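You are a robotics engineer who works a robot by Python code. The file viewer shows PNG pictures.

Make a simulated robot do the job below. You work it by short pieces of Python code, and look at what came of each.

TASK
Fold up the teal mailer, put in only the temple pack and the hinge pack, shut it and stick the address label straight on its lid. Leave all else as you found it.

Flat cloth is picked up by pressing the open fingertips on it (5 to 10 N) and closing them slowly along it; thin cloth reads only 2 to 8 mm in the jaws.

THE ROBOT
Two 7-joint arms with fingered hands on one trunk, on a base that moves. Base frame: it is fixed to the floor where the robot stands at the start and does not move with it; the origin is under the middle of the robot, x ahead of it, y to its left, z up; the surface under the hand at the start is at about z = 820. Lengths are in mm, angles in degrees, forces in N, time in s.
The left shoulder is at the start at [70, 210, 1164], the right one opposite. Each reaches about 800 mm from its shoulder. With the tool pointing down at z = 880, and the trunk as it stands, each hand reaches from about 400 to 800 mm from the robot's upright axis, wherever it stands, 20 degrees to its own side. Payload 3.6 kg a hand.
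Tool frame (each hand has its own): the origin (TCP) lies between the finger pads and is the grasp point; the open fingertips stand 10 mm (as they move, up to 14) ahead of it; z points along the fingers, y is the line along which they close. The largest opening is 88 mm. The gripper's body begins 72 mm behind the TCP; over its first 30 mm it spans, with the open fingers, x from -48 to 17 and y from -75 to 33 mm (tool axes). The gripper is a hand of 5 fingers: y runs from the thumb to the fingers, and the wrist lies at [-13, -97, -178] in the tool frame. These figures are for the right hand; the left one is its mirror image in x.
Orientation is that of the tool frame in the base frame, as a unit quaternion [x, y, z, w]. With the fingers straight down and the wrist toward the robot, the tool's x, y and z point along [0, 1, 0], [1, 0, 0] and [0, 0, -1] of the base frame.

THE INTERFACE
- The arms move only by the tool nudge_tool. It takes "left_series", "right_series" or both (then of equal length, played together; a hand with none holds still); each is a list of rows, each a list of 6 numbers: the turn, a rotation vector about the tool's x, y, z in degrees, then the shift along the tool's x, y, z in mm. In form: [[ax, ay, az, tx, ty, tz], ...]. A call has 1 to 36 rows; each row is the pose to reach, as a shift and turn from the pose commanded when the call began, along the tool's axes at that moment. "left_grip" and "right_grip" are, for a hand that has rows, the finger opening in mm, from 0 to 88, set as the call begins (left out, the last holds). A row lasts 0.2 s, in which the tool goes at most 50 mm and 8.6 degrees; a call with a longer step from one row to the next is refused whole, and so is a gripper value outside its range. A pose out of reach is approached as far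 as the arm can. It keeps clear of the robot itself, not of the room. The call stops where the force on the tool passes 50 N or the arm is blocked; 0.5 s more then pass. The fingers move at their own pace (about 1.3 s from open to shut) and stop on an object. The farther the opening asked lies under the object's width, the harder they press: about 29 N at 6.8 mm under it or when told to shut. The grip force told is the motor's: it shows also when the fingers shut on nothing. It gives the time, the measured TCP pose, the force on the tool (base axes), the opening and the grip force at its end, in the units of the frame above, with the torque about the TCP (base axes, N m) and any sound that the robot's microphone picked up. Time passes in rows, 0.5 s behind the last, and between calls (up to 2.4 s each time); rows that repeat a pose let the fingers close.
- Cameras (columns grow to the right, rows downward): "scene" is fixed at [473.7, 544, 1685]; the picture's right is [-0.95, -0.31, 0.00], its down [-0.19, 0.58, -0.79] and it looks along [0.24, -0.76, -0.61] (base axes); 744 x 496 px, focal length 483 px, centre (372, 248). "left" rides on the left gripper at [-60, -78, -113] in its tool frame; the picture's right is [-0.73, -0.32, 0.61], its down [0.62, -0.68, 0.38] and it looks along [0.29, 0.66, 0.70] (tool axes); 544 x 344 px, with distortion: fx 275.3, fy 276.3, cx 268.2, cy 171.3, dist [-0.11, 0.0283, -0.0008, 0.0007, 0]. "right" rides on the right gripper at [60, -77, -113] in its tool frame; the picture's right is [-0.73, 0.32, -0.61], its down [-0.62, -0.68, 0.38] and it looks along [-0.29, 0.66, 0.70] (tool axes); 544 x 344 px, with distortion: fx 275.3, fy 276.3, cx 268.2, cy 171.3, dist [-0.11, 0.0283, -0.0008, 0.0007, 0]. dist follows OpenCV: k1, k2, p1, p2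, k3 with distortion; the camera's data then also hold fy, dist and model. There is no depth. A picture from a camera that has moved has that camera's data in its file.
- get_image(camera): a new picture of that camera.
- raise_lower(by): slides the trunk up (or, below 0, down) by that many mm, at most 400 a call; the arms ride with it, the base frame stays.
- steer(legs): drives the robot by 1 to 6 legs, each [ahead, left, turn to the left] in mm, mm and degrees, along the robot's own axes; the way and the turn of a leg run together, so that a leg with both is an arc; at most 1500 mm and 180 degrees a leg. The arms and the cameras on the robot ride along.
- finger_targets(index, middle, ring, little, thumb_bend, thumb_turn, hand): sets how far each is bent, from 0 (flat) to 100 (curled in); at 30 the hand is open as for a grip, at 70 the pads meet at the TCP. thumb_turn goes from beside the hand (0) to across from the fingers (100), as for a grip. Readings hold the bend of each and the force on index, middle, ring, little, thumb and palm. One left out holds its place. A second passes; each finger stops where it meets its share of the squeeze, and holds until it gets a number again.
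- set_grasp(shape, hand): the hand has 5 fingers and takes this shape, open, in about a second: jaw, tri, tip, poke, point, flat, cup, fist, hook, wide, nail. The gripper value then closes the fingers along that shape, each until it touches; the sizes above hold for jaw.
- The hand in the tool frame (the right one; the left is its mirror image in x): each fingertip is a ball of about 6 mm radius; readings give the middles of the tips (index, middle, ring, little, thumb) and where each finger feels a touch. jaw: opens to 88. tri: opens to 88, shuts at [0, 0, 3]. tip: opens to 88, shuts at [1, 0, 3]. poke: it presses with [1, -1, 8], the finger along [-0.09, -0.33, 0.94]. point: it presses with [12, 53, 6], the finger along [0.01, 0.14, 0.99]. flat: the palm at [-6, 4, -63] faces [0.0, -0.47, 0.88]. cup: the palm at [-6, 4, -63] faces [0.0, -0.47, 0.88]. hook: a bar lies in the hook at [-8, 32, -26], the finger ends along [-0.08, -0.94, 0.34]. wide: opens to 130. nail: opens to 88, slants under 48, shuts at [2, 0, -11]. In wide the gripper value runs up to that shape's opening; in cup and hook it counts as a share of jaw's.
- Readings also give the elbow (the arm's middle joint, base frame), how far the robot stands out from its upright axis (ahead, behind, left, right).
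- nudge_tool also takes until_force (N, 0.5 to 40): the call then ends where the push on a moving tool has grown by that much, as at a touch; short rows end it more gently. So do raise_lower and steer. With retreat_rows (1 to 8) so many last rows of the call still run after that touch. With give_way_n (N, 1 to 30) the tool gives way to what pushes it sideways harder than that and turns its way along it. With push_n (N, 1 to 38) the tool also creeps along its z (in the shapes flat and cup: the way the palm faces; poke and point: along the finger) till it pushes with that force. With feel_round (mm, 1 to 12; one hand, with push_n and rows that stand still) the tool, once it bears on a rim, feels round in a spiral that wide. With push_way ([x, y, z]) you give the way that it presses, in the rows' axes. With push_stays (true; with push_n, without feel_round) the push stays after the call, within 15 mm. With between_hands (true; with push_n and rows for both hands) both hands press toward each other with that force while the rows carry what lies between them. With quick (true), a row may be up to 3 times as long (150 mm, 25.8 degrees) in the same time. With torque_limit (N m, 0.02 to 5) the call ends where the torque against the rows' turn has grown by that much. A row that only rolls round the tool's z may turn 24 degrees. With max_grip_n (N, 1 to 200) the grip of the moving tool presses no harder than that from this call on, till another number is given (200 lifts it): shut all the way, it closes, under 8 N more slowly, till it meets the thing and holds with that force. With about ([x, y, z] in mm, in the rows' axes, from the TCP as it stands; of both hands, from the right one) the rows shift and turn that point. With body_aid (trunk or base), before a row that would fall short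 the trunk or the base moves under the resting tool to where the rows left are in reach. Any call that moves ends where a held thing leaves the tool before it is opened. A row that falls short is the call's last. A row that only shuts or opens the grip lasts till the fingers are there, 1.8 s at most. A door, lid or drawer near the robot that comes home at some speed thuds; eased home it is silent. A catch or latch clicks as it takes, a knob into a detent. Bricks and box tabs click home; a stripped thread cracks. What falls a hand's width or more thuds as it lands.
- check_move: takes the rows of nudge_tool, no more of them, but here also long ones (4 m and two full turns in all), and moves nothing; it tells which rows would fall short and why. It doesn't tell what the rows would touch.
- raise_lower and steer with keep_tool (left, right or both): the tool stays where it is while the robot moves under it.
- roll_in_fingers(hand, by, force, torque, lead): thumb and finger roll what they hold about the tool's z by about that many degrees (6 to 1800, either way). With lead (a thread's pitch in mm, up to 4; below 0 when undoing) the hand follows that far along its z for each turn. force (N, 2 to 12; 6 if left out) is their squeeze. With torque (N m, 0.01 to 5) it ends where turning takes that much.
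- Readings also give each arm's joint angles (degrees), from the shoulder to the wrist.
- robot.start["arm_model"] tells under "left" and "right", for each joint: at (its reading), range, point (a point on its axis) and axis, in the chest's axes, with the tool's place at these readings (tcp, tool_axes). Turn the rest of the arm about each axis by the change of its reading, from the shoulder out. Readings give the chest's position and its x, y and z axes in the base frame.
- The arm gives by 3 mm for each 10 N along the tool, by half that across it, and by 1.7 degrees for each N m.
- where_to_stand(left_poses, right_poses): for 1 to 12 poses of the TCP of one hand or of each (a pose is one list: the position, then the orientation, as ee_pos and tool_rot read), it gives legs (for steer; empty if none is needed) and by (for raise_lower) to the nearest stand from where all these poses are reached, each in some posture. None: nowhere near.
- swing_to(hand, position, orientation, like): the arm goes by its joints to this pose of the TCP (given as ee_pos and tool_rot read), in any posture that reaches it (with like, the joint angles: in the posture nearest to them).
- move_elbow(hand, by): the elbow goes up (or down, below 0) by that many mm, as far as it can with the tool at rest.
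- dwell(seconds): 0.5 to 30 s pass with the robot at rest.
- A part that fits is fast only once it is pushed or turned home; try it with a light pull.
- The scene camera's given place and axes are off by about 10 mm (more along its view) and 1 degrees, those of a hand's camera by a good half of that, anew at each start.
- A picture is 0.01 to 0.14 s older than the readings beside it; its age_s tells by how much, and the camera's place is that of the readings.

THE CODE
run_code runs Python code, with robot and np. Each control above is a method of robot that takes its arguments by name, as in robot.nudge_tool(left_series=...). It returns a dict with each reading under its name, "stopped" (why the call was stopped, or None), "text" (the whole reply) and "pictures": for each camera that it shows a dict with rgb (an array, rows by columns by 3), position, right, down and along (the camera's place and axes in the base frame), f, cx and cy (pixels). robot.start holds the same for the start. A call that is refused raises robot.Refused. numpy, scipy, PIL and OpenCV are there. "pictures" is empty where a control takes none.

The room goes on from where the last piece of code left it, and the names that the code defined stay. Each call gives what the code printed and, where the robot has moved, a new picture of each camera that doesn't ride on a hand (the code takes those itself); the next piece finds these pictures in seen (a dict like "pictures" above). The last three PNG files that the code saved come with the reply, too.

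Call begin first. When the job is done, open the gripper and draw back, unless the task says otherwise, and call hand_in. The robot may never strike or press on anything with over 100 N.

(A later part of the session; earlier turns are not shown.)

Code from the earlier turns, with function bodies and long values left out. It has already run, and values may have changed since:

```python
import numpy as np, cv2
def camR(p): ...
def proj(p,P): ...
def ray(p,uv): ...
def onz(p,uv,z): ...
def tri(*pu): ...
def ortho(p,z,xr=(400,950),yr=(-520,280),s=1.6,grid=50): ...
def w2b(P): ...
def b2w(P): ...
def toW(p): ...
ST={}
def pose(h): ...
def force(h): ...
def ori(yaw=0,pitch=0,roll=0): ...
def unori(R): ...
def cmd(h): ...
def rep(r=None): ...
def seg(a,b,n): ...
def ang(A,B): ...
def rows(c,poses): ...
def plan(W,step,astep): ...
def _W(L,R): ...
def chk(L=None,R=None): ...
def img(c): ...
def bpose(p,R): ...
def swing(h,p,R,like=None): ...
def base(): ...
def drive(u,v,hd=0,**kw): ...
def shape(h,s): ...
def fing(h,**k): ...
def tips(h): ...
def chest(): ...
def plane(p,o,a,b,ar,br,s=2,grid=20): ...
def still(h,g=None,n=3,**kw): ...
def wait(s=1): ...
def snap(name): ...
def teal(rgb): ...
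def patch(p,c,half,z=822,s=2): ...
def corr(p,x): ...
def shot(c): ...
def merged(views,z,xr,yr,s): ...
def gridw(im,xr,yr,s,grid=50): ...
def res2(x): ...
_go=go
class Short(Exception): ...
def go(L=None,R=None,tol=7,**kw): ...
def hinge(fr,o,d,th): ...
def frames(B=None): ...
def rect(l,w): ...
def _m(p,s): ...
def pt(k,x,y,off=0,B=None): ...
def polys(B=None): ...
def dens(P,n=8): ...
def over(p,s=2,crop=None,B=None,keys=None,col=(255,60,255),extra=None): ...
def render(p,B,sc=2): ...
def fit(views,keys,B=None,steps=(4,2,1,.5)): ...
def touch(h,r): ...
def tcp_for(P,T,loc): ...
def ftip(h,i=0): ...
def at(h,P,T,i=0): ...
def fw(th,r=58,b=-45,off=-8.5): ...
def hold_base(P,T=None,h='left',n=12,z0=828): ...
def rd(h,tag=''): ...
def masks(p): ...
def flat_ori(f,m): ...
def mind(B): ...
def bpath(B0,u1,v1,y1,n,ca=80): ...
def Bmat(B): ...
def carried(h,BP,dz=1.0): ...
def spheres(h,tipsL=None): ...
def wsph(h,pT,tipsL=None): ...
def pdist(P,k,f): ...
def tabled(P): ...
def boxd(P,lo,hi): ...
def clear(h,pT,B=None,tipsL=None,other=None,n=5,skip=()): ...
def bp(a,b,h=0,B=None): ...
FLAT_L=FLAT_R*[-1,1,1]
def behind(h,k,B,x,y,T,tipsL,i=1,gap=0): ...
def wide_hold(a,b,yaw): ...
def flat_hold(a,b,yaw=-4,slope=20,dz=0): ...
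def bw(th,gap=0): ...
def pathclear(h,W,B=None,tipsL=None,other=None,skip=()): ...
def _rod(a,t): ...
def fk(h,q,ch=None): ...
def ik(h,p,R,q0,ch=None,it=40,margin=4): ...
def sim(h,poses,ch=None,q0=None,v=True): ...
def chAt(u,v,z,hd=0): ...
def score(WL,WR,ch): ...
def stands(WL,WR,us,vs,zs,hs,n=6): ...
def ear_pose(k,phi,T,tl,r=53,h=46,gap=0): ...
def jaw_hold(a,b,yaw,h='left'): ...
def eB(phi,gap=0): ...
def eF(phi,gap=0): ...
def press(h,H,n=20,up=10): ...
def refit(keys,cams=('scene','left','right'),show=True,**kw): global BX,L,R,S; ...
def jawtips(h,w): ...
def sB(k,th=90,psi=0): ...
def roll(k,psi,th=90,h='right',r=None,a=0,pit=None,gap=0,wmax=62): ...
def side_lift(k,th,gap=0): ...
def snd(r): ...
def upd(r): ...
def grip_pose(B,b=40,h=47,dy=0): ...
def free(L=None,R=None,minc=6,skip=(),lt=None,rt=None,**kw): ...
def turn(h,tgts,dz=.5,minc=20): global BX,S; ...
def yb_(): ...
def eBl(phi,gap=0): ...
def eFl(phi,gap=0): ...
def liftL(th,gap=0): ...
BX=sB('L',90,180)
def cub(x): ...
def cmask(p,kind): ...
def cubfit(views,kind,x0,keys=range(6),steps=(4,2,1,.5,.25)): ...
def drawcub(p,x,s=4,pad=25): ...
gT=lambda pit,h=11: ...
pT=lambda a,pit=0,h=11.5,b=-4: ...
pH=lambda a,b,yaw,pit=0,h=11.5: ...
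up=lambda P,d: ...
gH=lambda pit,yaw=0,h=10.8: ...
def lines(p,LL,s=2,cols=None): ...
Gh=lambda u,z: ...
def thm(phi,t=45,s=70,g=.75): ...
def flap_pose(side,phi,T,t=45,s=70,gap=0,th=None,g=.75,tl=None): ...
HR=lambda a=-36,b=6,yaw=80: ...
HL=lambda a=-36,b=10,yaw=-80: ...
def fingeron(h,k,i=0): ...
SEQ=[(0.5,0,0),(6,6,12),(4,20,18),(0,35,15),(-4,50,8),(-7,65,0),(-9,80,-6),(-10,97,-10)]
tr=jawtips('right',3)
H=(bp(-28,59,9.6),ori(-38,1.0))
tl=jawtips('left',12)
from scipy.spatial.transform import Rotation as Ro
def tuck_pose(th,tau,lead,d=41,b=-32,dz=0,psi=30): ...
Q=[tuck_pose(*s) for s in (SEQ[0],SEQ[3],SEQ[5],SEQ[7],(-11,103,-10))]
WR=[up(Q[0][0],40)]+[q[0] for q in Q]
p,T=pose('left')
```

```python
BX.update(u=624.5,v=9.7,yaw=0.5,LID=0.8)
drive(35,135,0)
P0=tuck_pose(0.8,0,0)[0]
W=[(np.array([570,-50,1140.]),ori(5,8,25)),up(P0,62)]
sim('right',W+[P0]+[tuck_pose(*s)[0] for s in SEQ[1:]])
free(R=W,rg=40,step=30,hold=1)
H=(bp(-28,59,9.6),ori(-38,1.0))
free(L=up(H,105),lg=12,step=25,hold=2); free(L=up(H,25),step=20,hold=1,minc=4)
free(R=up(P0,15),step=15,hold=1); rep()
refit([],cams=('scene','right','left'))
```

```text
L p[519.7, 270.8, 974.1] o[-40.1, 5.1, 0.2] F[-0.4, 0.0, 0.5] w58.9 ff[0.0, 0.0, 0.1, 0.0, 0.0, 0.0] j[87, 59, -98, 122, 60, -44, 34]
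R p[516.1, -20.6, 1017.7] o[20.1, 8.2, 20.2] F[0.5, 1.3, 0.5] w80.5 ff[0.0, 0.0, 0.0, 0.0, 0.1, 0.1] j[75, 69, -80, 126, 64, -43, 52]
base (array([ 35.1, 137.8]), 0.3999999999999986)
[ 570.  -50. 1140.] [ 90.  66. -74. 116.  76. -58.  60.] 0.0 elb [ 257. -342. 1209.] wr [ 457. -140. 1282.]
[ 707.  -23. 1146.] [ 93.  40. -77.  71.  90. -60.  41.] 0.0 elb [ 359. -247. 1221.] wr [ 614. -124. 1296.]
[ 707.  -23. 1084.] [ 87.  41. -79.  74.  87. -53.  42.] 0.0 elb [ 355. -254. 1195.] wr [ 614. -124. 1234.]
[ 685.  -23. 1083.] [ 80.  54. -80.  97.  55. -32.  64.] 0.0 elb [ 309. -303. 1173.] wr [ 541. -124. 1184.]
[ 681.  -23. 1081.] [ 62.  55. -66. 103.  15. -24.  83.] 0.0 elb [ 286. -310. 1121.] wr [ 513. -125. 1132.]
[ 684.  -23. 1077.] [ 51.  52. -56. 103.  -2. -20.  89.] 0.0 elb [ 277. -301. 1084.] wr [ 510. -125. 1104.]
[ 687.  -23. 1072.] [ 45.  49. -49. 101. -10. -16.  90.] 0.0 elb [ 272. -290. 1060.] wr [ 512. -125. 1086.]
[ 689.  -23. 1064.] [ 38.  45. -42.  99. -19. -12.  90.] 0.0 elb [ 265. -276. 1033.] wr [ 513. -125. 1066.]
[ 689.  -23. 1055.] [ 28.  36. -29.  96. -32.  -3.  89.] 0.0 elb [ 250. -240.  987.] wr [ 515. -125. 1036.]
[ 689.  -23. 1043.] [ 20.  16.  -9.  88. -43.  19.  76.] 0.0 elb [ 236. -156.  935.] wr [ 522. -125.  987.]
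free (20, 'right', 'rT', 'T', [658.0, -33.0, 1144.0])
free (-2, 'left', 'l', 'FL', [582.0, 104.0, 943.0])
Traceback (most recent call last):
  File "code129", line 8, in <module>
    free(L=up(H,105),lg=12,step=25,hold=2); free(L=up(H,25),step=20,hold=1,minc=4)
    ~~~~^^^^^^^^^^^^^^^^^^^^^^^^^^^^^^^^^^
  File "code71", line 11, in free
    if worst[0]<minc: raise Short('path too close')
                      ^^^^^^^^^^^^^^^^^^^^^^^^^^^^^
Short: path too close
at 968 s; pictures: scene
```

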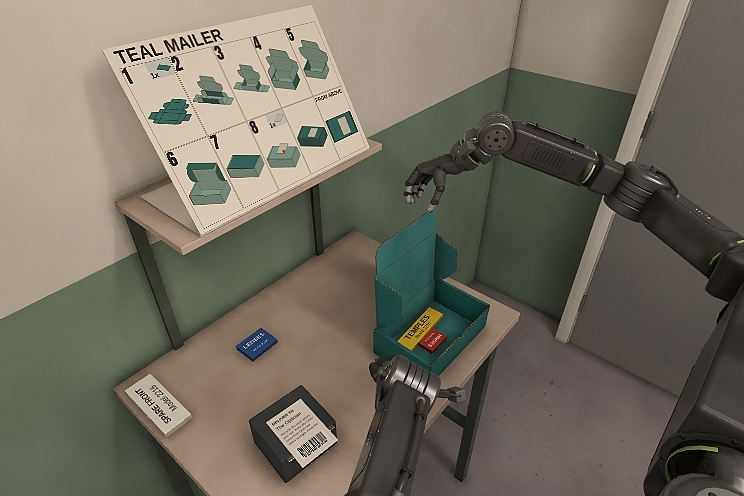

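```python
free(L=(np.array([530,150,960.]),ori(-38,2)),lg=12,step=25,hold=3)
W=[(bp(-60,55,115),H[1]),(bp(-40,55,95),H[1]),(bp(-30,58,55),H[1]),up(H,22)]
free(L=W,step=20,hold=1,minc=4)
free(R=up(P0,15),step=15,hold=1); rep()
refit([],cams=('scene','right','left'))
print((tips('left')-bp(0,0,0)).round(0).tolist())
```

```text
free (53, 'left', 'iT', 'S2L', [530.0, 150.0, 960.0])
free (10, 'left', 't', 'F', [595.0, 68.0, 861.0])
free (18, 'right', 'iT', 'T', [707.0, -23.0, 1109.0])
L p[597.2, 67.7, 854.1] o[-37.9, 0.9, 0.2] F[0.6, 0.5, 0.3] w11.4 ff[0.1, 0.0, 0.0, 0.0, 0.0, 0.0] j[74, 12, -100, 78, 49, -43, 46]
R p[705.4, -22.2, 1099.6] o[-0.1, -1.2, 29.9] F[-1.0, -0.2, -0.7] w39.2 ff[0.0, 0.0, 0.0, 0.1, 0.0, 0.1] j[83, 41, -70, 76, 82, -58, 43]
[[-21.0, 47.0, 29.0], [-12.0, 58.0, 30.0], [-3.0, 69.0, 32.0], [6.0, 78.0, 42.0], [-38.0, 66.0, 29.0]]
at 975 s; pictures: scene, a.png, l.png, r.png
```

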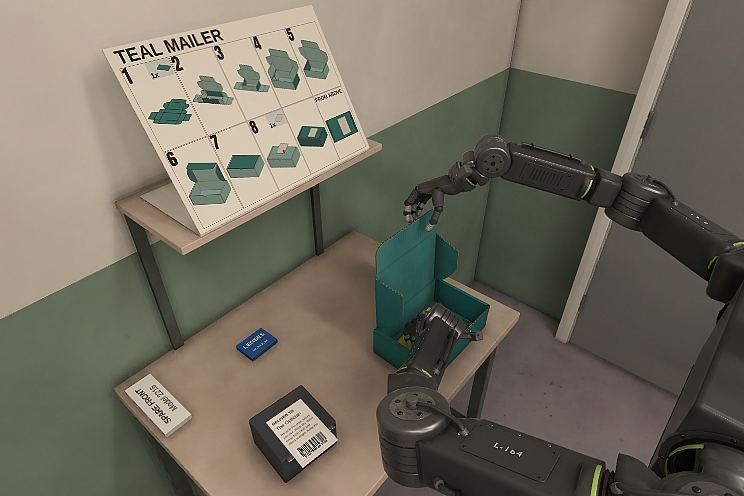

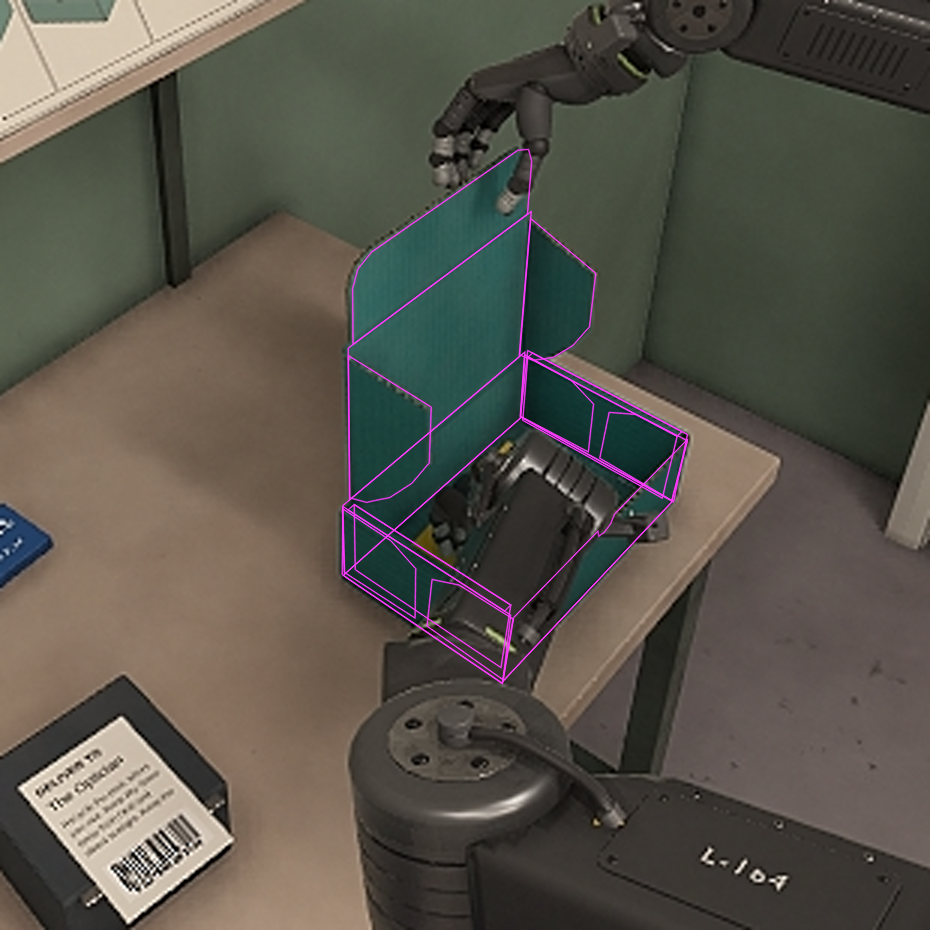

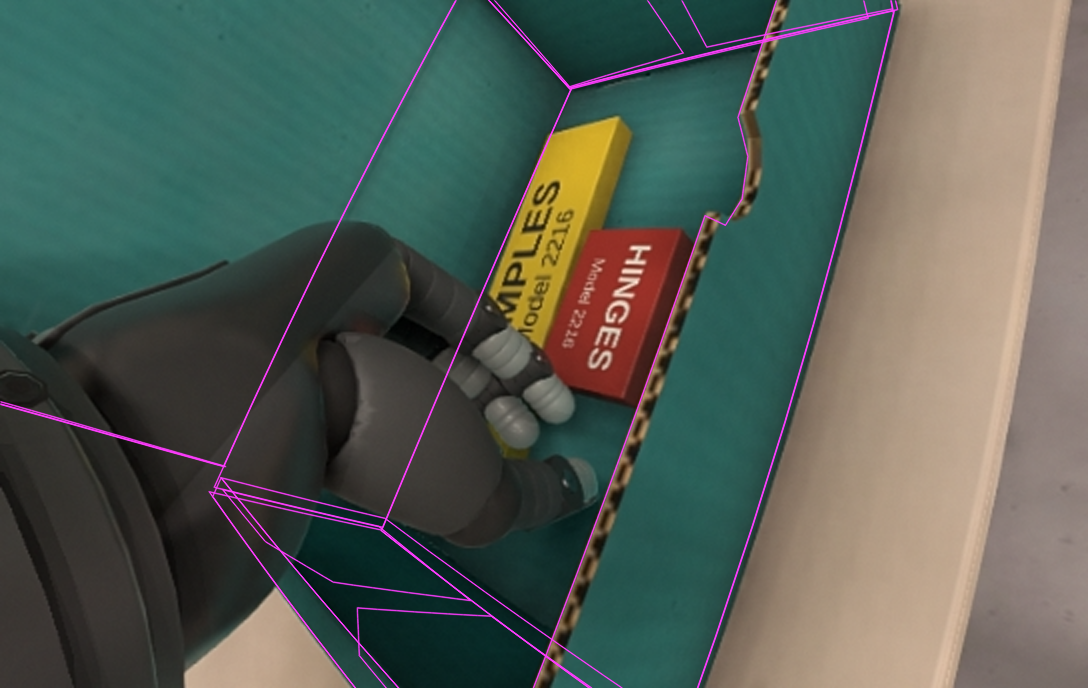

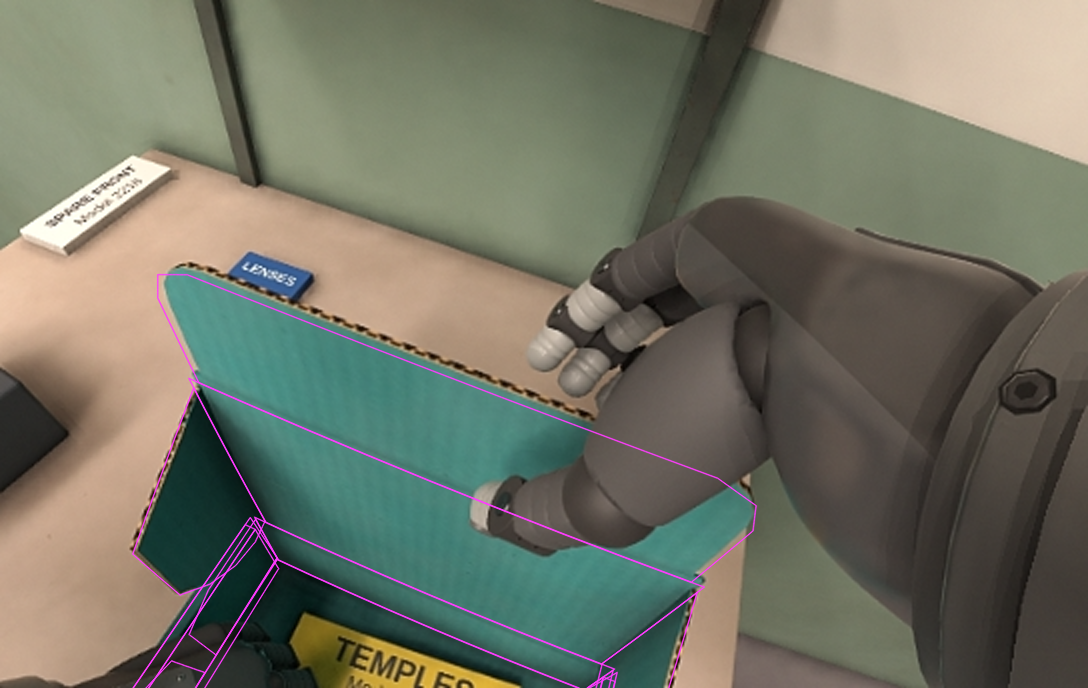

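```python
refit(['LID'],cams=('scene','right'),show=False)
P0=tuck_pose(BX['LID'],0,0)[0]
go(R=P0,step=10,hold=1,quiet=True)
press('left',(H[0]+[-2,1,0],H[1]),17)
r=still('right',0,n=5,max_grip_n=200); rd('right'); print(ST['right_gripper_width'],[fingeron('right','T',i).tolist() for i in range(5)])
W=[tuck_pose(*s,dz=dz)[0] for s,dz in (((3,3,6),0),((6,7,12),-0.5),((4,20,18),-2),((0,35,15),-3))]
r=_go(R=W,step=5,astep=4,hold=1,quiet=True); rd('right'); rep()
refit(['LID','T'],LID=0,T=33); print([fingeron('right','T',i).tolist() for i in range(5)])
```

```text
fit {'LID': -0.2} 4720
STOP: stopped in row 7 (left hand): the force on the tool changed by as much as was asked; the commanded pose now lies on the row's line, as far along as the tool got
L p[593.4, 68.5, 833.7] o[-38.3, 0.6, -0.3] F[0.3, -0.5, 0.2] w13.3 ff[0.0, 0.0, 0.0, 0.1, 0.0, 0.0] j[71, 12, -100, 76, 47, -41, 45]
R p[709.7, -22.8, 1083.4] o[-0.7, -2.7, 30.0] F[-0.1, 0.1, -0.4] w39.2 ff[0.0, 0.1, 0.1, 0.1, 0.0, 0.1] j[82, 40, -70, 73, 83, -57, 41]
  | stopped in row 7 (left hand): the force on the tool changed by as much as was asked; the commanded pose now lies on the row's line, as far along as the tool got
L p[593.2, 67.6, 833.7] o[-38.3, 0.6, -0.3] F[-1.2, 1.8, 16.4] w12.5 ff[0.0, 0.0, 0.0, 0.1, 16.6, 0.0] j[71, 11, -100, 75, 48, -41, 44]
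R p[709.1, -21.6, 1084.6] o[-0.7, -2.7, 30.0] F[-0.0, -0.2, -0.7] w39.2 ff[0.0, 0.0, 0.1, 0.0, 0.0, 0.0] j[82, 39, -70, 73, 83, -57, 41]
 F [1.2 0.2 0. ] ff [14.5, 4.8, 4.6, 3.3, 26.9, 0.1] | other [-0.8  1.6 16.3]
0.0 [[44.0, -25.9, -4.0], [37.8, -37.6, -3.5], [32.5, -52.6, -3.5], [35.5, -68.5, -3.4], [42.9, -31.0, 5.6]]
 F [-2.8  0.4  9. ] ff [21.3, 3.5, 4.6, 3.7, 31.3, 0.0] | other [ 1.   0.  17.4]
L p[593.4, 67.5, 832.9] o[-38.3, 1.0, -0.4] F[1.0, 0.0, 17.4] w12.6 ff[0.1, 0.0, 0.0, 0.0, 18.8, 0.0] j[71, 11, -100, 74, 48, -41, 44]
R p[680.0, -23.3, 1080.1] o[24.0, 51.8, 19.3] F[-2.8, 0.4, 9.0] w0.0 ff[21.3, 3.5, 4.6, 3.7, 31.3, 0.0] j[45, 50, -49, 102, 6, -19, 76]
fit {'LID': 1.0, 'T': 31.0} 12016
[[47.5, -27.0, -4.4], [40.3, -40.4, -4.0], [36.1, -53.8, -3.6], [38.9, -70.2, -2.5], [44.5, -31.3, 5.5]]
at 988 s; pictures: scene, a.png, l.png, r.png
```

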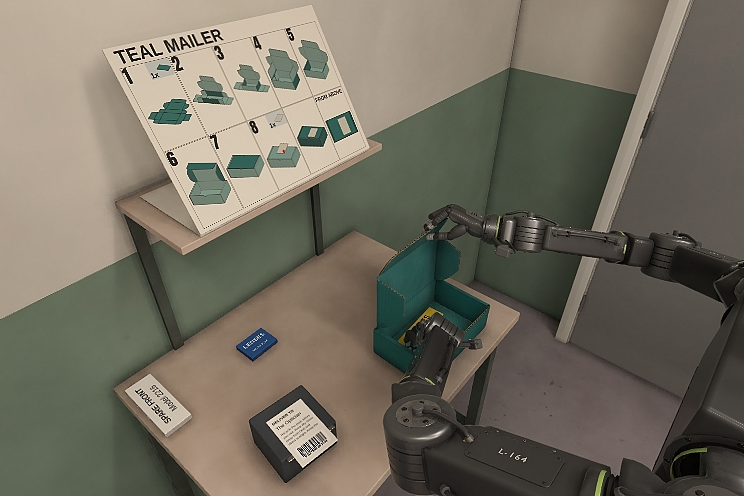

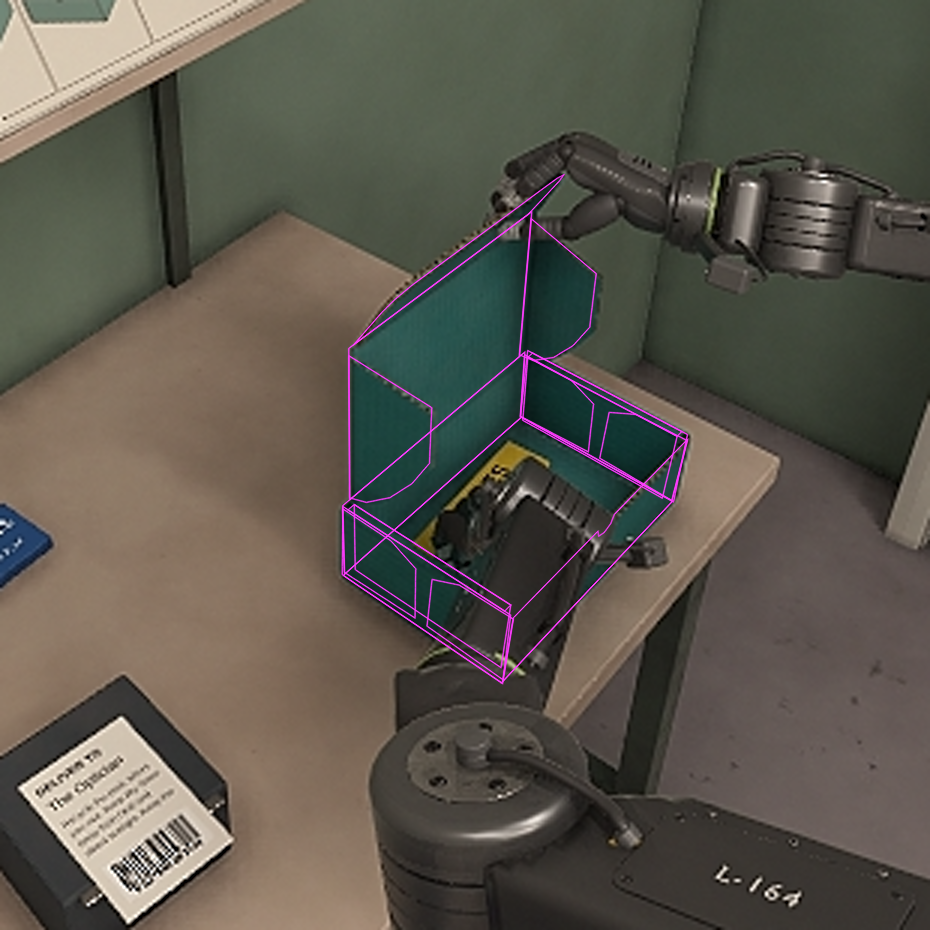

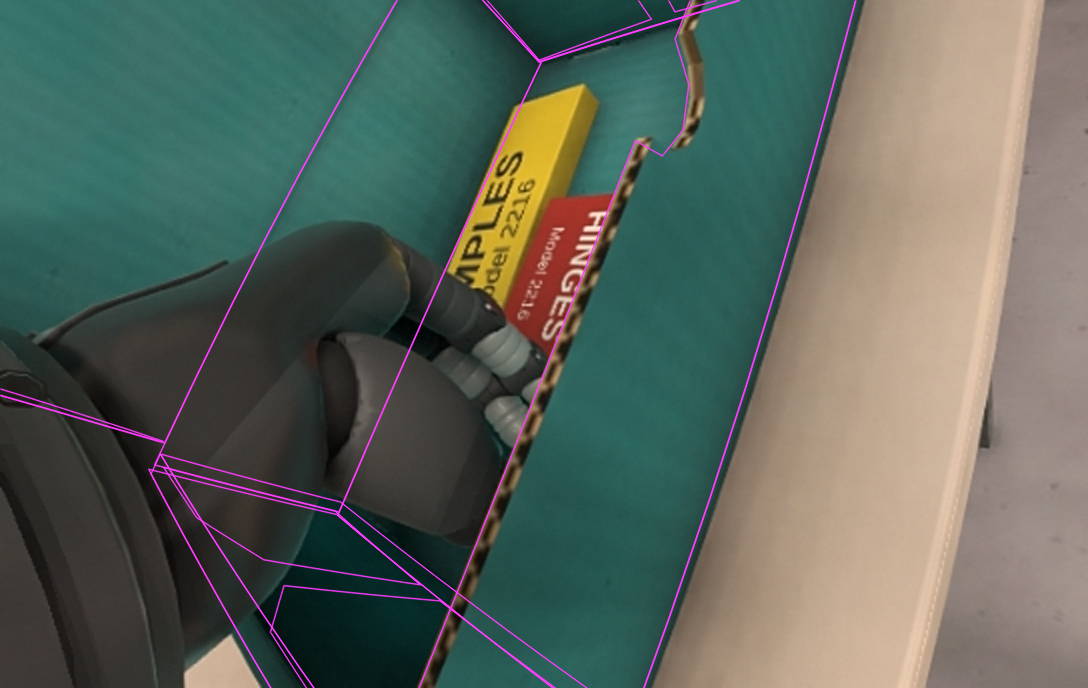

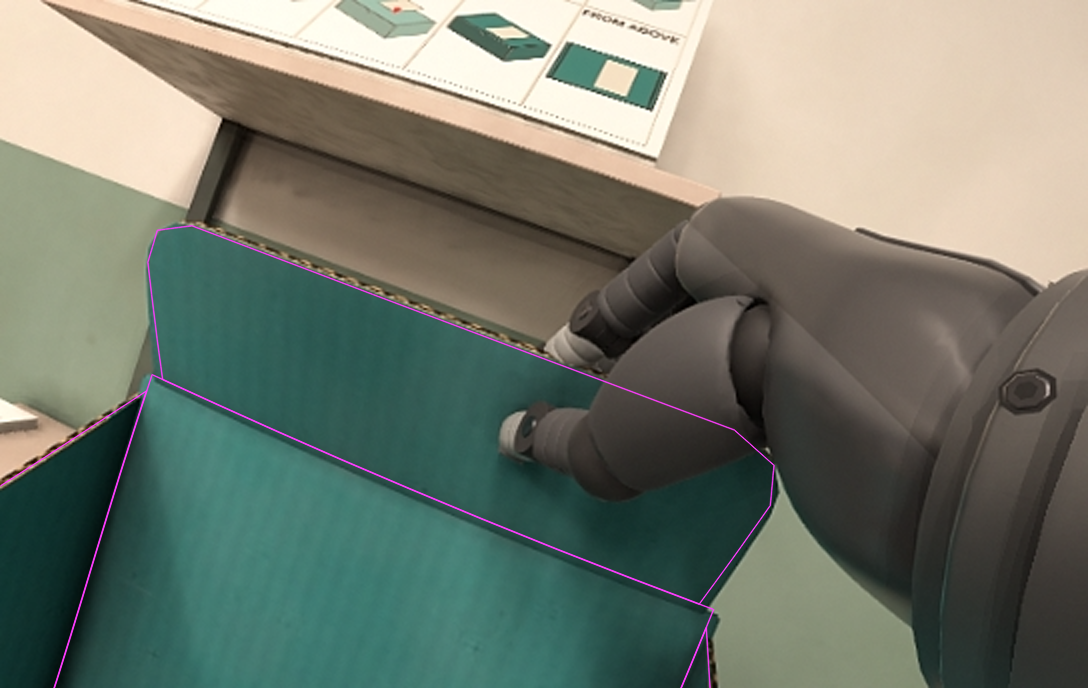

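```python
W=[tuck_pose(*s,dz=-3,d=43)[0] for s in ((-3,50,8),(-6,65,0),(-8,80,-6))]
r=_go(R=W,step=5,astep=4,hold=1,quiet=True); rd('right'); rep()
refit(['LID','T'],LID=-7,T=77); print([fingeron('right','T',i).tolist() for i in range(5)])
```

```text
F [0.6 3.2 9.4] ff [16.1, 4.9, 6.4, 7.5, 26.6, 0.0] | other [ 1.6 -0.1 17. ]
L p[593.6, 68.0, 832.7] o[-38.3, 0.9, -0.5] F[1.6, -0.1, 17.0] w14.0 ff[0.0, 0.1, 0.0, 0.0, 17.9, 0.0] j[71, 11, -100, 74, 48, -40, 44]
R p[684.0, -22.8, 1057.3] o[28.0, 67.3, 12.0] F[0.6, 3.2, 9.4] w0.0 ff[16.1, 4.9, 6.4, 7.5, 26.6, 0.0] j[25, 34, -25, 96, -17, -1, 71]
fit {'LID': -7, 'T': 75} 11842
[[45.1, -26.9, -3.3], [37.1, -40.1, -4.5], [32.6, -52.0, -3.0], [35.0, -69.2, -3.3], [42.3, -32.5, 4.8]]
at 990 s; pictures: scene, a.png, l.png, r.png
```

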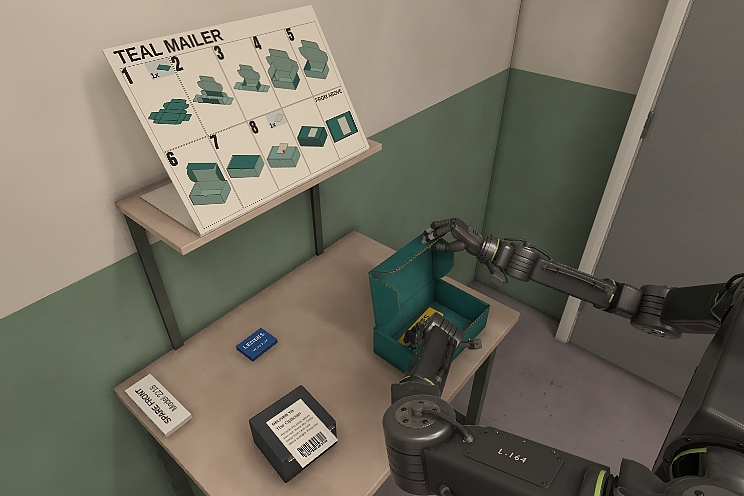

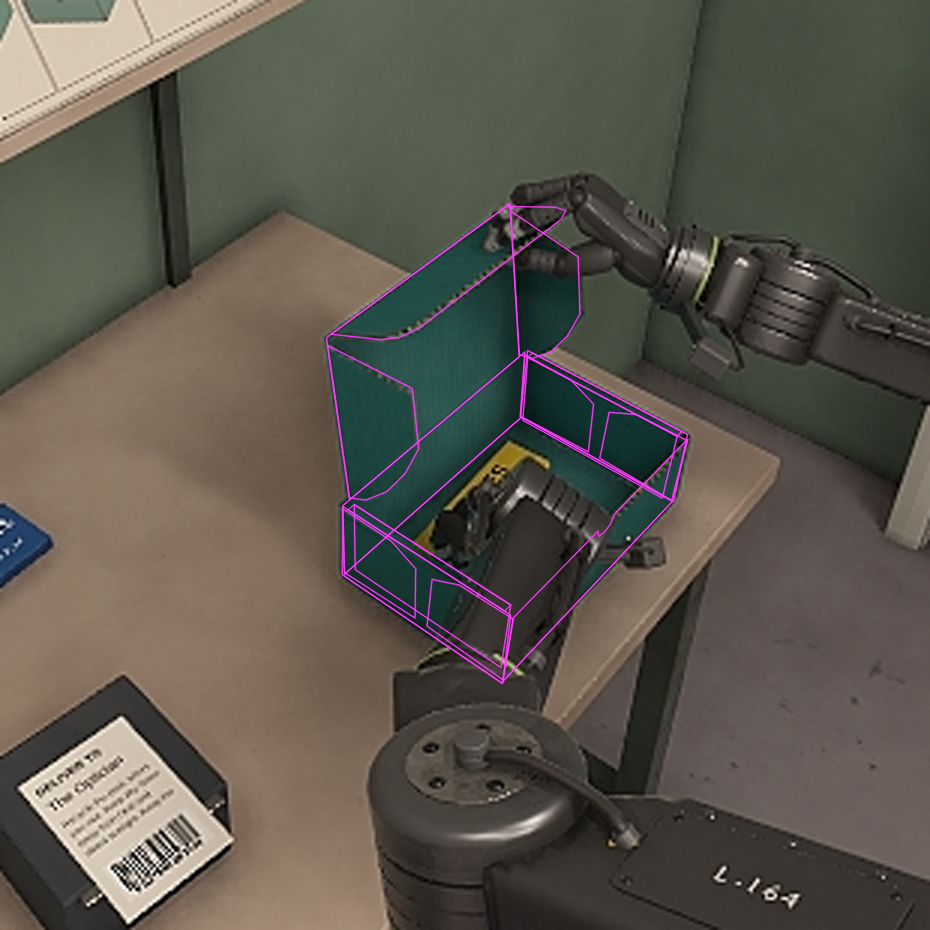

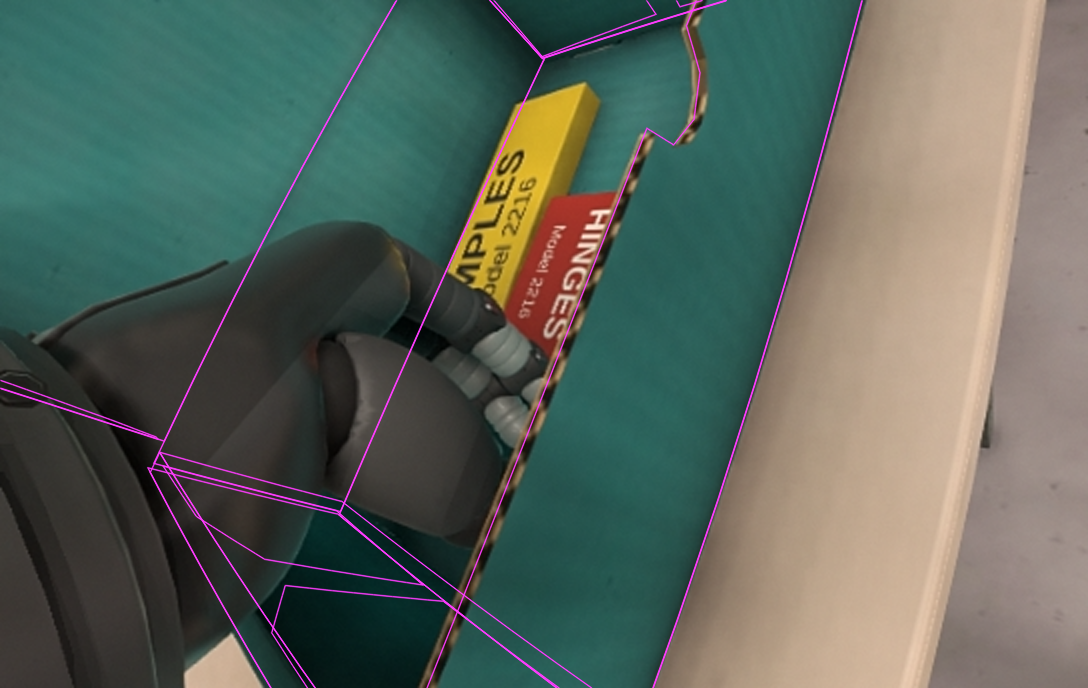

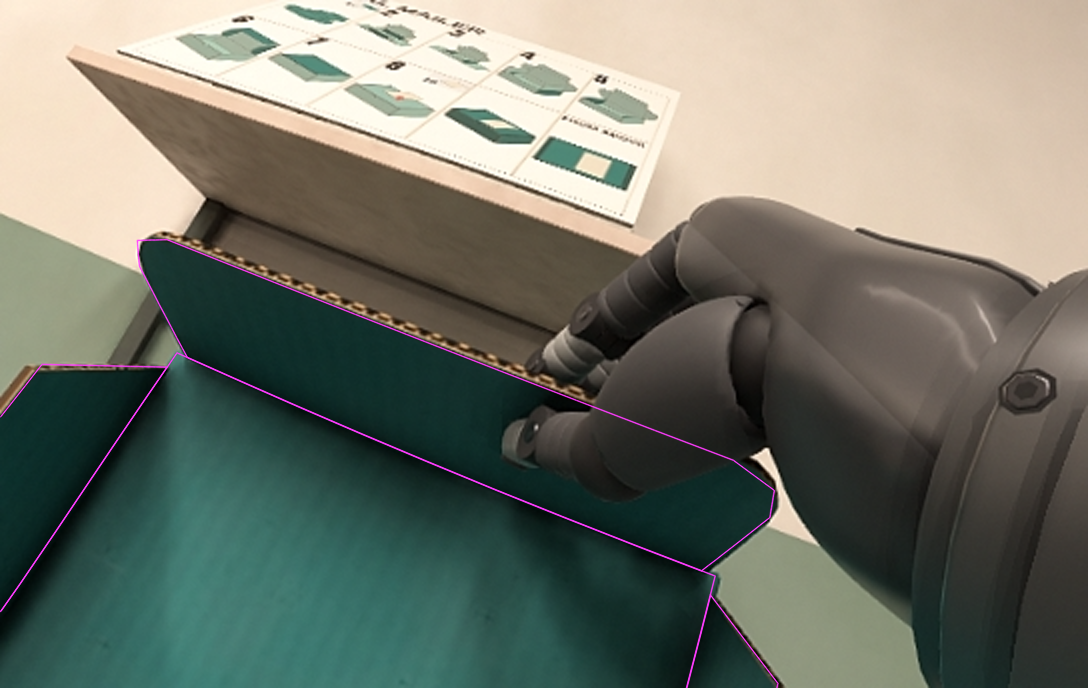

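```python
W=[tuck_pose(*s,dz=-3,d=43)[0] for s in ((-9,90,-9),(-10,101,-11))]
r=_go(R=W,step=5,astep=4,hold=1,quiet=True); rd('right')
refit(['LID','T'],LID=-9,T=96,show=False); print([fingeron('right','T',i).tolist() for i in range(5)])
W=[tuck_pose(*s,dz=dz,d=43)[0] for s,dz in (((-7,85,-6),-2),((-3,70,-2),-1),((0,58,0),0))]
r=_go(R=W,step=6,astep=5,hold=1,quiet=True); rd('right')
r=still('right',45,n=5); rd('right')
refit(['LID','T'],LID=0,T=57); print([fingeron('right','T',i).tolist() for i in range(5)])
```

```text
F [-0.4  3.2  8.4] ff [16.0, 5.1, 6.0, 8.7, 27.2, 0.0] | other [ 1.8 -0.8 17.8]
fit {'LID': -9, 'T': 100} 12393
[[45.4, -26.3, -4.8], [37.7, -40.0, -5.5], [33.5, -52.8, -4.7], [35.8, -70.1, -4.5], [45.7, -33.6, 4.3]]
 F [1.8 2.3 0.6] ff [13.9, 3.5, 4.2, 6.0, 27.2, 0.0] | other [ 0.7 -0.9 16.8]
 F [-1.   0.7 -0.2] ff [0.1, 0.0, 0.0, 0.0, 0.0, 0.0] | other [-0.7 -0.3 17.4]
fit {'LID': -2, 'T': 60.0} 10610
[[48.6, -29.3, -26.6], [42.1, -41.3, -26.1], [37.2, -55.5, -25.7], [39.2, -70.7, -28.3], [47.7, -34.0, 30.2]]
at 996 s; pictures: scene, a.png, l.png, r.png
```

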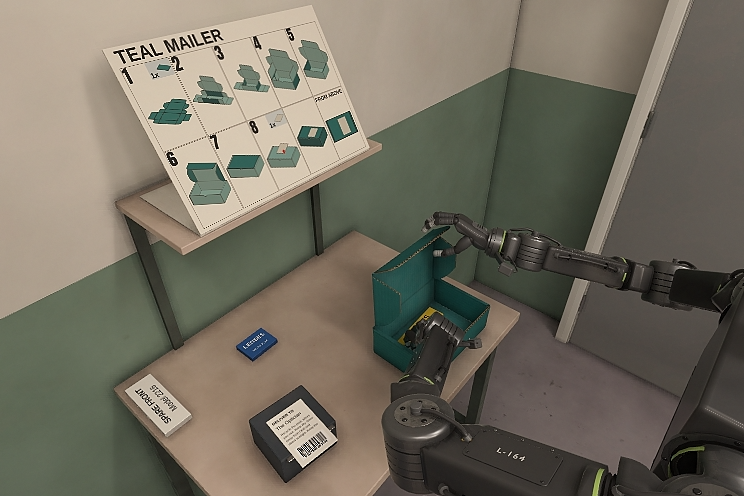

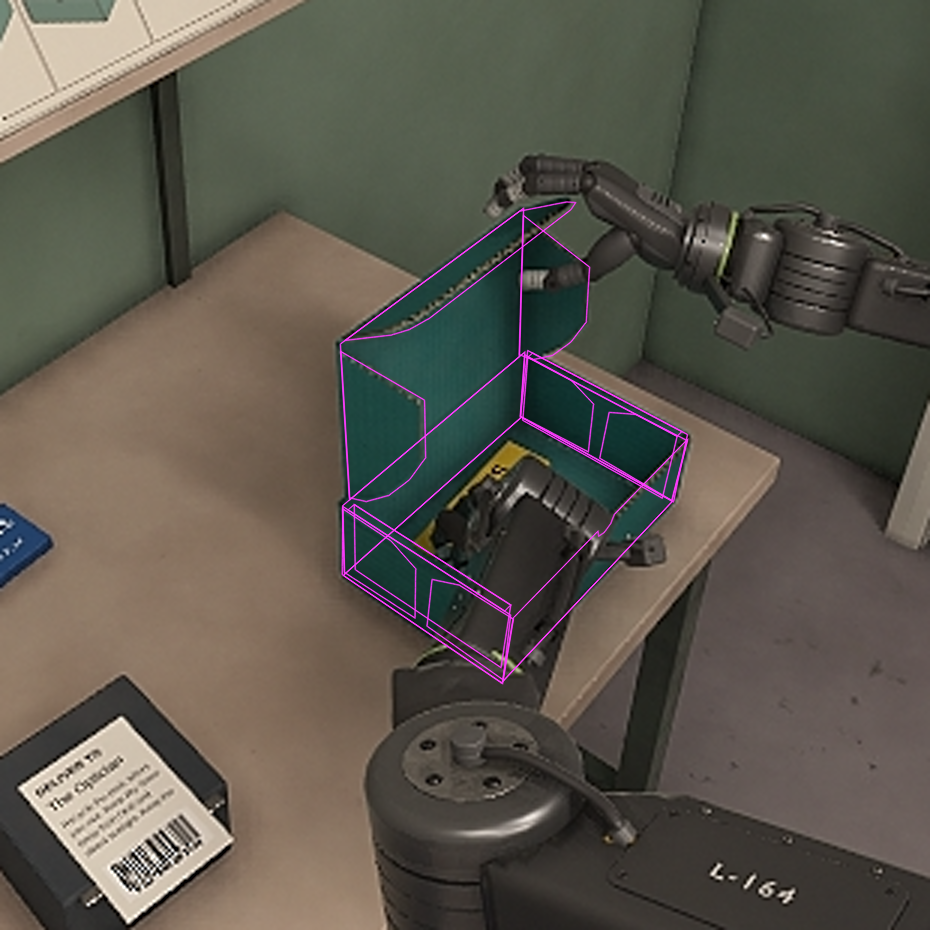

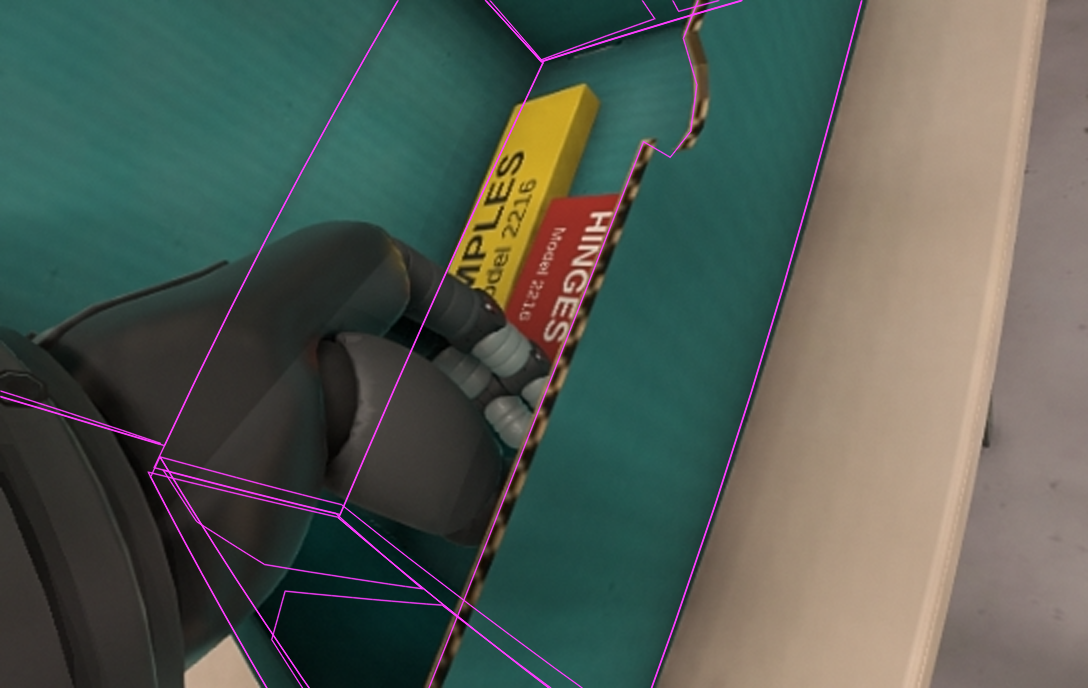

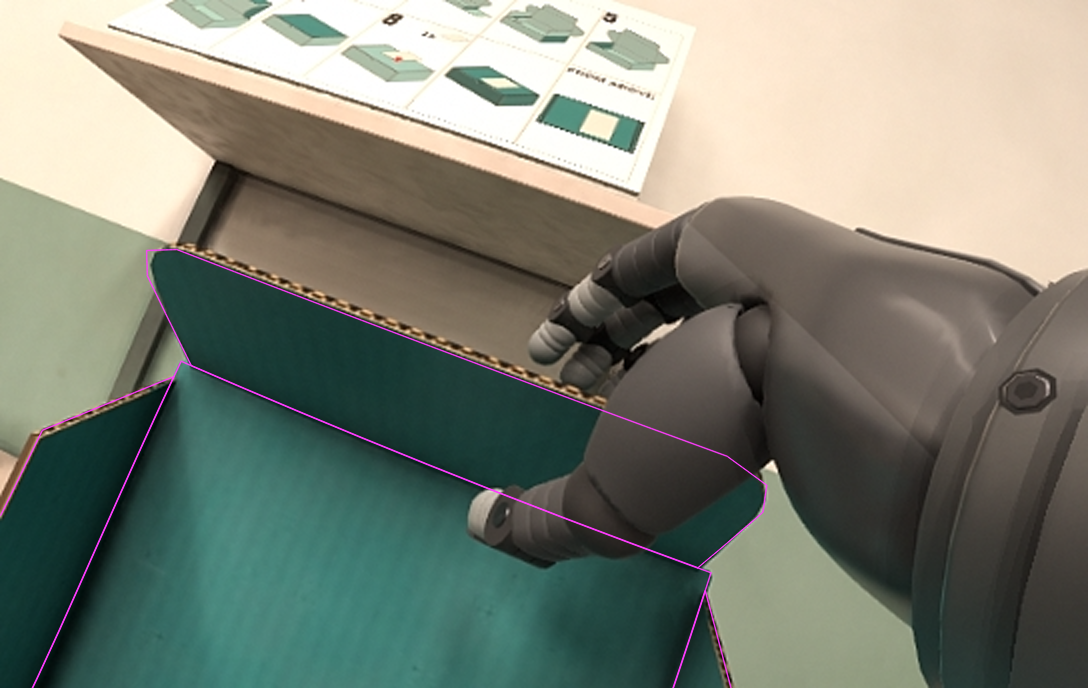

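```python
print(FLAT_L)
def close_pose(th,tau,pit,d=45,b=20,w=54,yaw=0,gap=0,psi=0):
    B=dict(BX,LID=th,T=tau); T=ori(BX['yaw']+yaw,pit)@Ro.from_euler('y',psi,degrees=True).as_matrix(); tl=jawtips('right',w)
    return (pt('T',d,b,-7.5-gap,B)-T@tl[4],T),B
CS=[(-2,60,8),(10,64,10),(25,69,14),(42,75,20),(50,84,22),(56,96,24),(61,103,25),(66,102,27)]
def flatT(ang_,tilt):
    f=np.array([-np.sin(np.radians(ang_)),-np.cos(np.radians(ang_)),0]); n=np.array([f[1],-f[0],0]); x=np.cross(f,n)
    c,s=np.cos(np.radians(tilt)),np.sin(np.radians(tilt)); f,x=c*f+s*x,c*x-s*f
    M=np.array([[1,0,0],[0,.882,.471],[0,-.471,.882]]); return Ro.from_euler('z',BX['yaw'],degrees=True).as_matrix()@np.c_[x,f,n]@M
def block_pose(ang_=6,tilt=28,b=25,h=42,gap=0): return behind('left','B',BX,h,b,flatT(ang_,tilt),FLAT_L,1,gap)
for a_,t_ in ((6,28),(0,28),(6,40),(12,35)):
    P=block_pose(a_,t_); print(a_,t_,P[0].round(),(np.array(FLAT_L)@P[1].T+P[0]-bp(0,0,0)).round().tolist(),clear('left',P,BX,FLAT_L,None,7))
tw=jawtips('right',54)
for s in CS: P,B=close_pose(*s); print(s,P[0].round(),clear('right',P,B,tw,wsph('left',block_pose(),FLAT_L)[0],5)[1:])
```

```text
[[-10.   80.6 -20.8]
 [  9.   88.7 -16. ]
 [ 27.5  82.2 -20. ]
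 [ 45.7  63.8 -30.4]
 [-34.   47.3 -39.8]]
6 28 [659.  99. 904.] [[85.0, 25.0, 63.0], [85.0, 26.0, 42.0], [87.0, 41.0, 29.0], [90.0, 68.0, 23.0], [88.0, 47.0, 102.0]] [(-3, 't', 'LID'), (-1, 't', 'FL'), (0, 'iT', 'B'), (0, 'mT', 'B'), (1, 'tT', 'LID'), (3, 'rT', 'B'), (4, 'm', 'B')]
0 28 [653.  93. 904.] [[85.0, 25.0, 63.0], [85.0, 26.0, 42.0], [85.0, 41.0, 29.0], [85.0, 68.0, 23.0], [86.0, 48.0, 102.0]] [(-11, 't', 'LID'), (-9, 't', 'FL'), (-1, 'tT', 'LID'), (0, 'iT', 'B'), (0, 'palm', 'LID'), (1, 'mT', 'B'), (2, 'lT', 'B')]
6 40 [659.  89. 915.] [[85.0, 21.0, 62.0], [85.0, 26.0, 42.0], [87.0, 43.0, 32.0], [90.0, 71.0, 32.0], [87.0, 34.0, 105.0]] [(-6, 't', 'LID'), (-5, 't', 'FL'), (0, 'iT', 'B'), (0, 'tT', 'LID'), (1, 'mT', 'B'), (3, 'rT', 'B'), (4, 'm', 'B')]
12 35 [665.  98. 911.] [[85.0, 23.0, 63.0], [85.0, 26.0, 42.0], [89.0, 42.0, 31.0], [95.0, 69.0, 28.0], [90.0, 40.0, 104.0]] [(0, 'iT', 'B'), (1, 'mT', 'B'), (2, 't', 'LID'), (2, 'tT', 'LID'), (5, 'm', 'B'), (5, 'rT', 'B'), (6, 'i', 'B')]
(-2, 60, 8) [ 711.   30. 1077.] [(2, 't', 'T'), (39, 'tT', 'LID'), (42, 'mT', 'T'), (43, 'iT', 'LID')]
(10, 64, 10) [ 673.   30. 1067.] [(5, 't', 'T'), (31, 'mT', 'LID'), (31, 'mT', 'T'), (32, 'iT', 'LID')]
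(25, 69, 14) [ 631.   30. 1044.] [(8, 't', 'T'), (20, 'iT', 'LID'), (20, 'iT', 'T'), (20, 'mT', 'LID')]
(42, 75, 20) [ 594.   29. 1007.] [(10, 't', 'T'), (11, 'mT', 'LID'), (12, 'iT', 'LID'), (12, 'rT', 'LID')]
(50, 84, 22) [585.  29. 981.] [(6, 'iT', 'LID'), (6, 'mT', 'LID'), (7, 'rT', 'LID'), (11, 't', 'T')]
(56, 96, 24) [584.  29. 960.] [(2, 'mT', 'LID'), (3, 'iT', 'LID'), (4, 'rT', 'LID'), (11, 't', 'T')]
(61, 103, 25) [585.  29. 945.] [(0, 'iT', 'LID'), (0, 'mT', 'LID'), (1, 'rT', 'LID'), (9, 'i', 'LID')]
(66, 102, 27) [581.  29. 933.] [(-2, 'mT', 'LID'), (-1, 'rT', 'LID'), (-1, 'tT', 'T'), (8, 'i', 'LID')]
at 996 s; pictures: none, as the robot has not moved
```

```python
PB=block_pose(12,30); PBo=block_pose(12,30,b=170,h=60,gap=20)
END=(bp(-75,20,66),ori(0,25))
for yaw,psi in ((0,0),(0,20),(20,0)):
    WR=[close_pose(*s,yaw=yaw,psi=psi)[0] for s in (CS[0],CS[3],CS[6])]+[(END[0],close_pose(*CS[6],yaw=yaw,psi=psi)[0][1])]
    print(yaw,psi); stands([PBo,PB],WR,[20,70,120],[80,150,220],[1135,1185],[-25,-10],4)
```

```text
0 0
[(-39.1, 120, 220, 1185, -25), (-40.2, 120, 220, 1135, -25), (-55.8, 120, 150, 1185, -25), (-58.9, 120, 150, 1135, -25)]
0 20
[(-39.1, 120, 220, 1185, -25), (-40.2, 120, 220, 1135, -25), (-55.8, 120, 150, 1185, -25), (-58.9, 120, 150, 1135, -25)]
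20 0
[(-39.1, 120, 220, 1185, -25), (-40.2, 120, 220, 1135, -25), (-55.8, 120, 150, 1185, -25), (-58.9, 120, 150, 1135, -25)]
at 996 s; pictures: none, as the robot has not moved
```

```python
ch=chAt(120,220,1160,-25); sim('left',[PBo,PB],ch)
for a_,t_ in ((12,30),(6,45),(6,60),(0,60)):
    P=block_pose(a_,t_,h=48); print(a_,t_,clear('left',P,dict(BX,LID=42,T=75),FLAT_L,None,4)); stands([P],[],[120,170,220],[150,220,290],[1085,1135,1185],[-35,-20],3)
```

```text
[685. 247. 924.] [  83.   53. -110.   65.  160.  -77.  -10.] 39.2 elb [ 552.  505. 1126.] wr [ 786.  375. 1008.]
[666. 102. 906.] [  77.   31. -103.   47.  160.  -77.   -5.] 11.3 elb [ 572.  391. 1091.] wr [794. 233. 984.]
12 30 [(0, 'iT', 'B'), (1, 'mT', 'B'), (2, 'iT', 'LID'), (5, 'm', 'B')]
[(18.5, 220, 290, 1185, -35), (18.5, 220, 290, 1135, -35), (18.3, 220, 290, 1085, -35)]
6 45 [(0, 'iT', 'B'), (1, 'mT', 'B'), (3, 'iT', 'LID'), (4, 'm', 'B')]
[(31.5, 220, 290, 1185, -35), (30.3, 220, 220, 1185, -35), (29.0, 220, 290, 1135, -35)]
6 60 [(1, 'iT', 'B'), (2, 'mT', 'B'), (5, 'iT', 'LID'), (5, 'm', 'B')]
[(22.7, 220, 220, 1185, -35), (22.0, 220, 290, 1185, -35), (21.4, 220, 150, 1185, -35)]
0 60 [(1, 'iT', 'B'), (1, 'lT', 'B'), (1, 'mT', 'B'), (1, 'rT', 'B')]
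[(27.2, 220, 220, 1185, -35), (26.6, 220, 290, 1185, -35), (25.8, 220, 150, 1185, -35)]
at 996 s; pictures: none, as the robot has not moved
```

```python
t88=jawtips('left',88)
def block2(pit,roll,b=88,h=48,gap=0,yaw=0): return behind('left','B',BX,h,b,ori(BX['yaw']+yaw,pit,roll),t88,1,gap)
for yaw,pit,roll,b in ((0,-20,-60,98),(0,-30,-60,88),(-25,0,-60,90),(-35,0,-55,85),(-20,-15,-50,85)):
    P=block2(pit,roll,b,yaw=yaw); print(yaw,pit,roll,P[0].round(),(t88@P[1].T+P[0]-bp(0,0,0)).round().tolist(),[c for c in clear('left',P,dict(BX,LID=42,T=75),t88,None,12) if c[1] not in('iT','mT','rT')][:3])
    WR=[close_pose(*s,b=75,psi=10)[0] for s in (CS[0],CS[3],CS[6])]+[(bp(-75,75,66),close_pose(*CS[6],psi=10)[0][1])]
    stands([P],WR,[40,90,140],[140,210,280],[1135,1185],[-25,-10],3)
```

```text
0 -20 -60 [756. 122. 884.] [[178.0, 93.0, 57.0], [178.0, 100.0, 44.0], [179.0, 109.0, 34.0], [182.0, 129.0, 30.0], [84.0, 125.0, 70.0]] [(4, 'tT', 'eBL'), (5, 'tT', 'B'), (5, 'tT', 'SL')]
[(29.5, 90, 280, 1185, -25), (24.3, 90, 280, 1135, -25), (22.9, 90, 210, 1185, -25)]
0 -30 -60 [753. 118. 888.] [[171.0, 83.0, 57.0], [171.0, 89.0, 45.0], [172.0, 99.0, 34.0], [178.0, 118.0, 30.0], [85.0, 129.0, 78.0]] [(7, 'tT', 'SL'), (8, 'tT', 'B'), (9, 'tT', 'eBL')]
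[(24.3, 90, 280, 1135, -25), (24.2, 90, 280, 1185, -25), (22.9, 90, 210, 1185, -25)]
-25 0 -60 [754. 120. 875.] [[173.0, 86.0, 57.0], [176.0, 92.0, 44.0], [180.0, 100.0, 34.0], [186.0, 120.0, 31.0], [84.0, 130.0, 53.0]] [(8, 'tT', 'SL'), (8, 'tT', 'eBL'), (9, 'tT', 'B')]
[(29.5, 90, 280, 1185, -25), (24.3, 90, 280, 1135, -25), (22.9, 90, 210, 1185, -25)]
-35 0 -55 [750. 122. 875.] [[164.0, 80.0, 56.0], [168.0, 86.0, 45.0], [174.0, 95.0, 35.0], [184.0, 113.0, 34.0], [84.0, 140.0, 53.0]] [(16, 'tT', 'SL'), (17, 'tT', 'eBL'), (18, 'tT', 'B')]
[(24.3, 90, 280, 1135, -25), (22.9, 90, 210, 1185, -25), (22.1, 90, 280, 1185, -25)]
-20 -15 -50 [751. 118. 883.] [[167.0, 78.0, 56.0], [170.0, 86.0, 45.0], [174.0, 97.0, 36.0], [183.0, 115.0, 36.0], [84.0, 133.0, 69.0]] [(10, 'tT', 'SL'), (11, 'tT', 'B'), (11, 'tT', 'eBL')]
[(24.6, 90, 280, 1185, -25), (24.3, 90, 280, 1135, -25), (22.9, 90, 210, 1185, -25)]
at 996 s; pictures: none, as the robot has not moved
```

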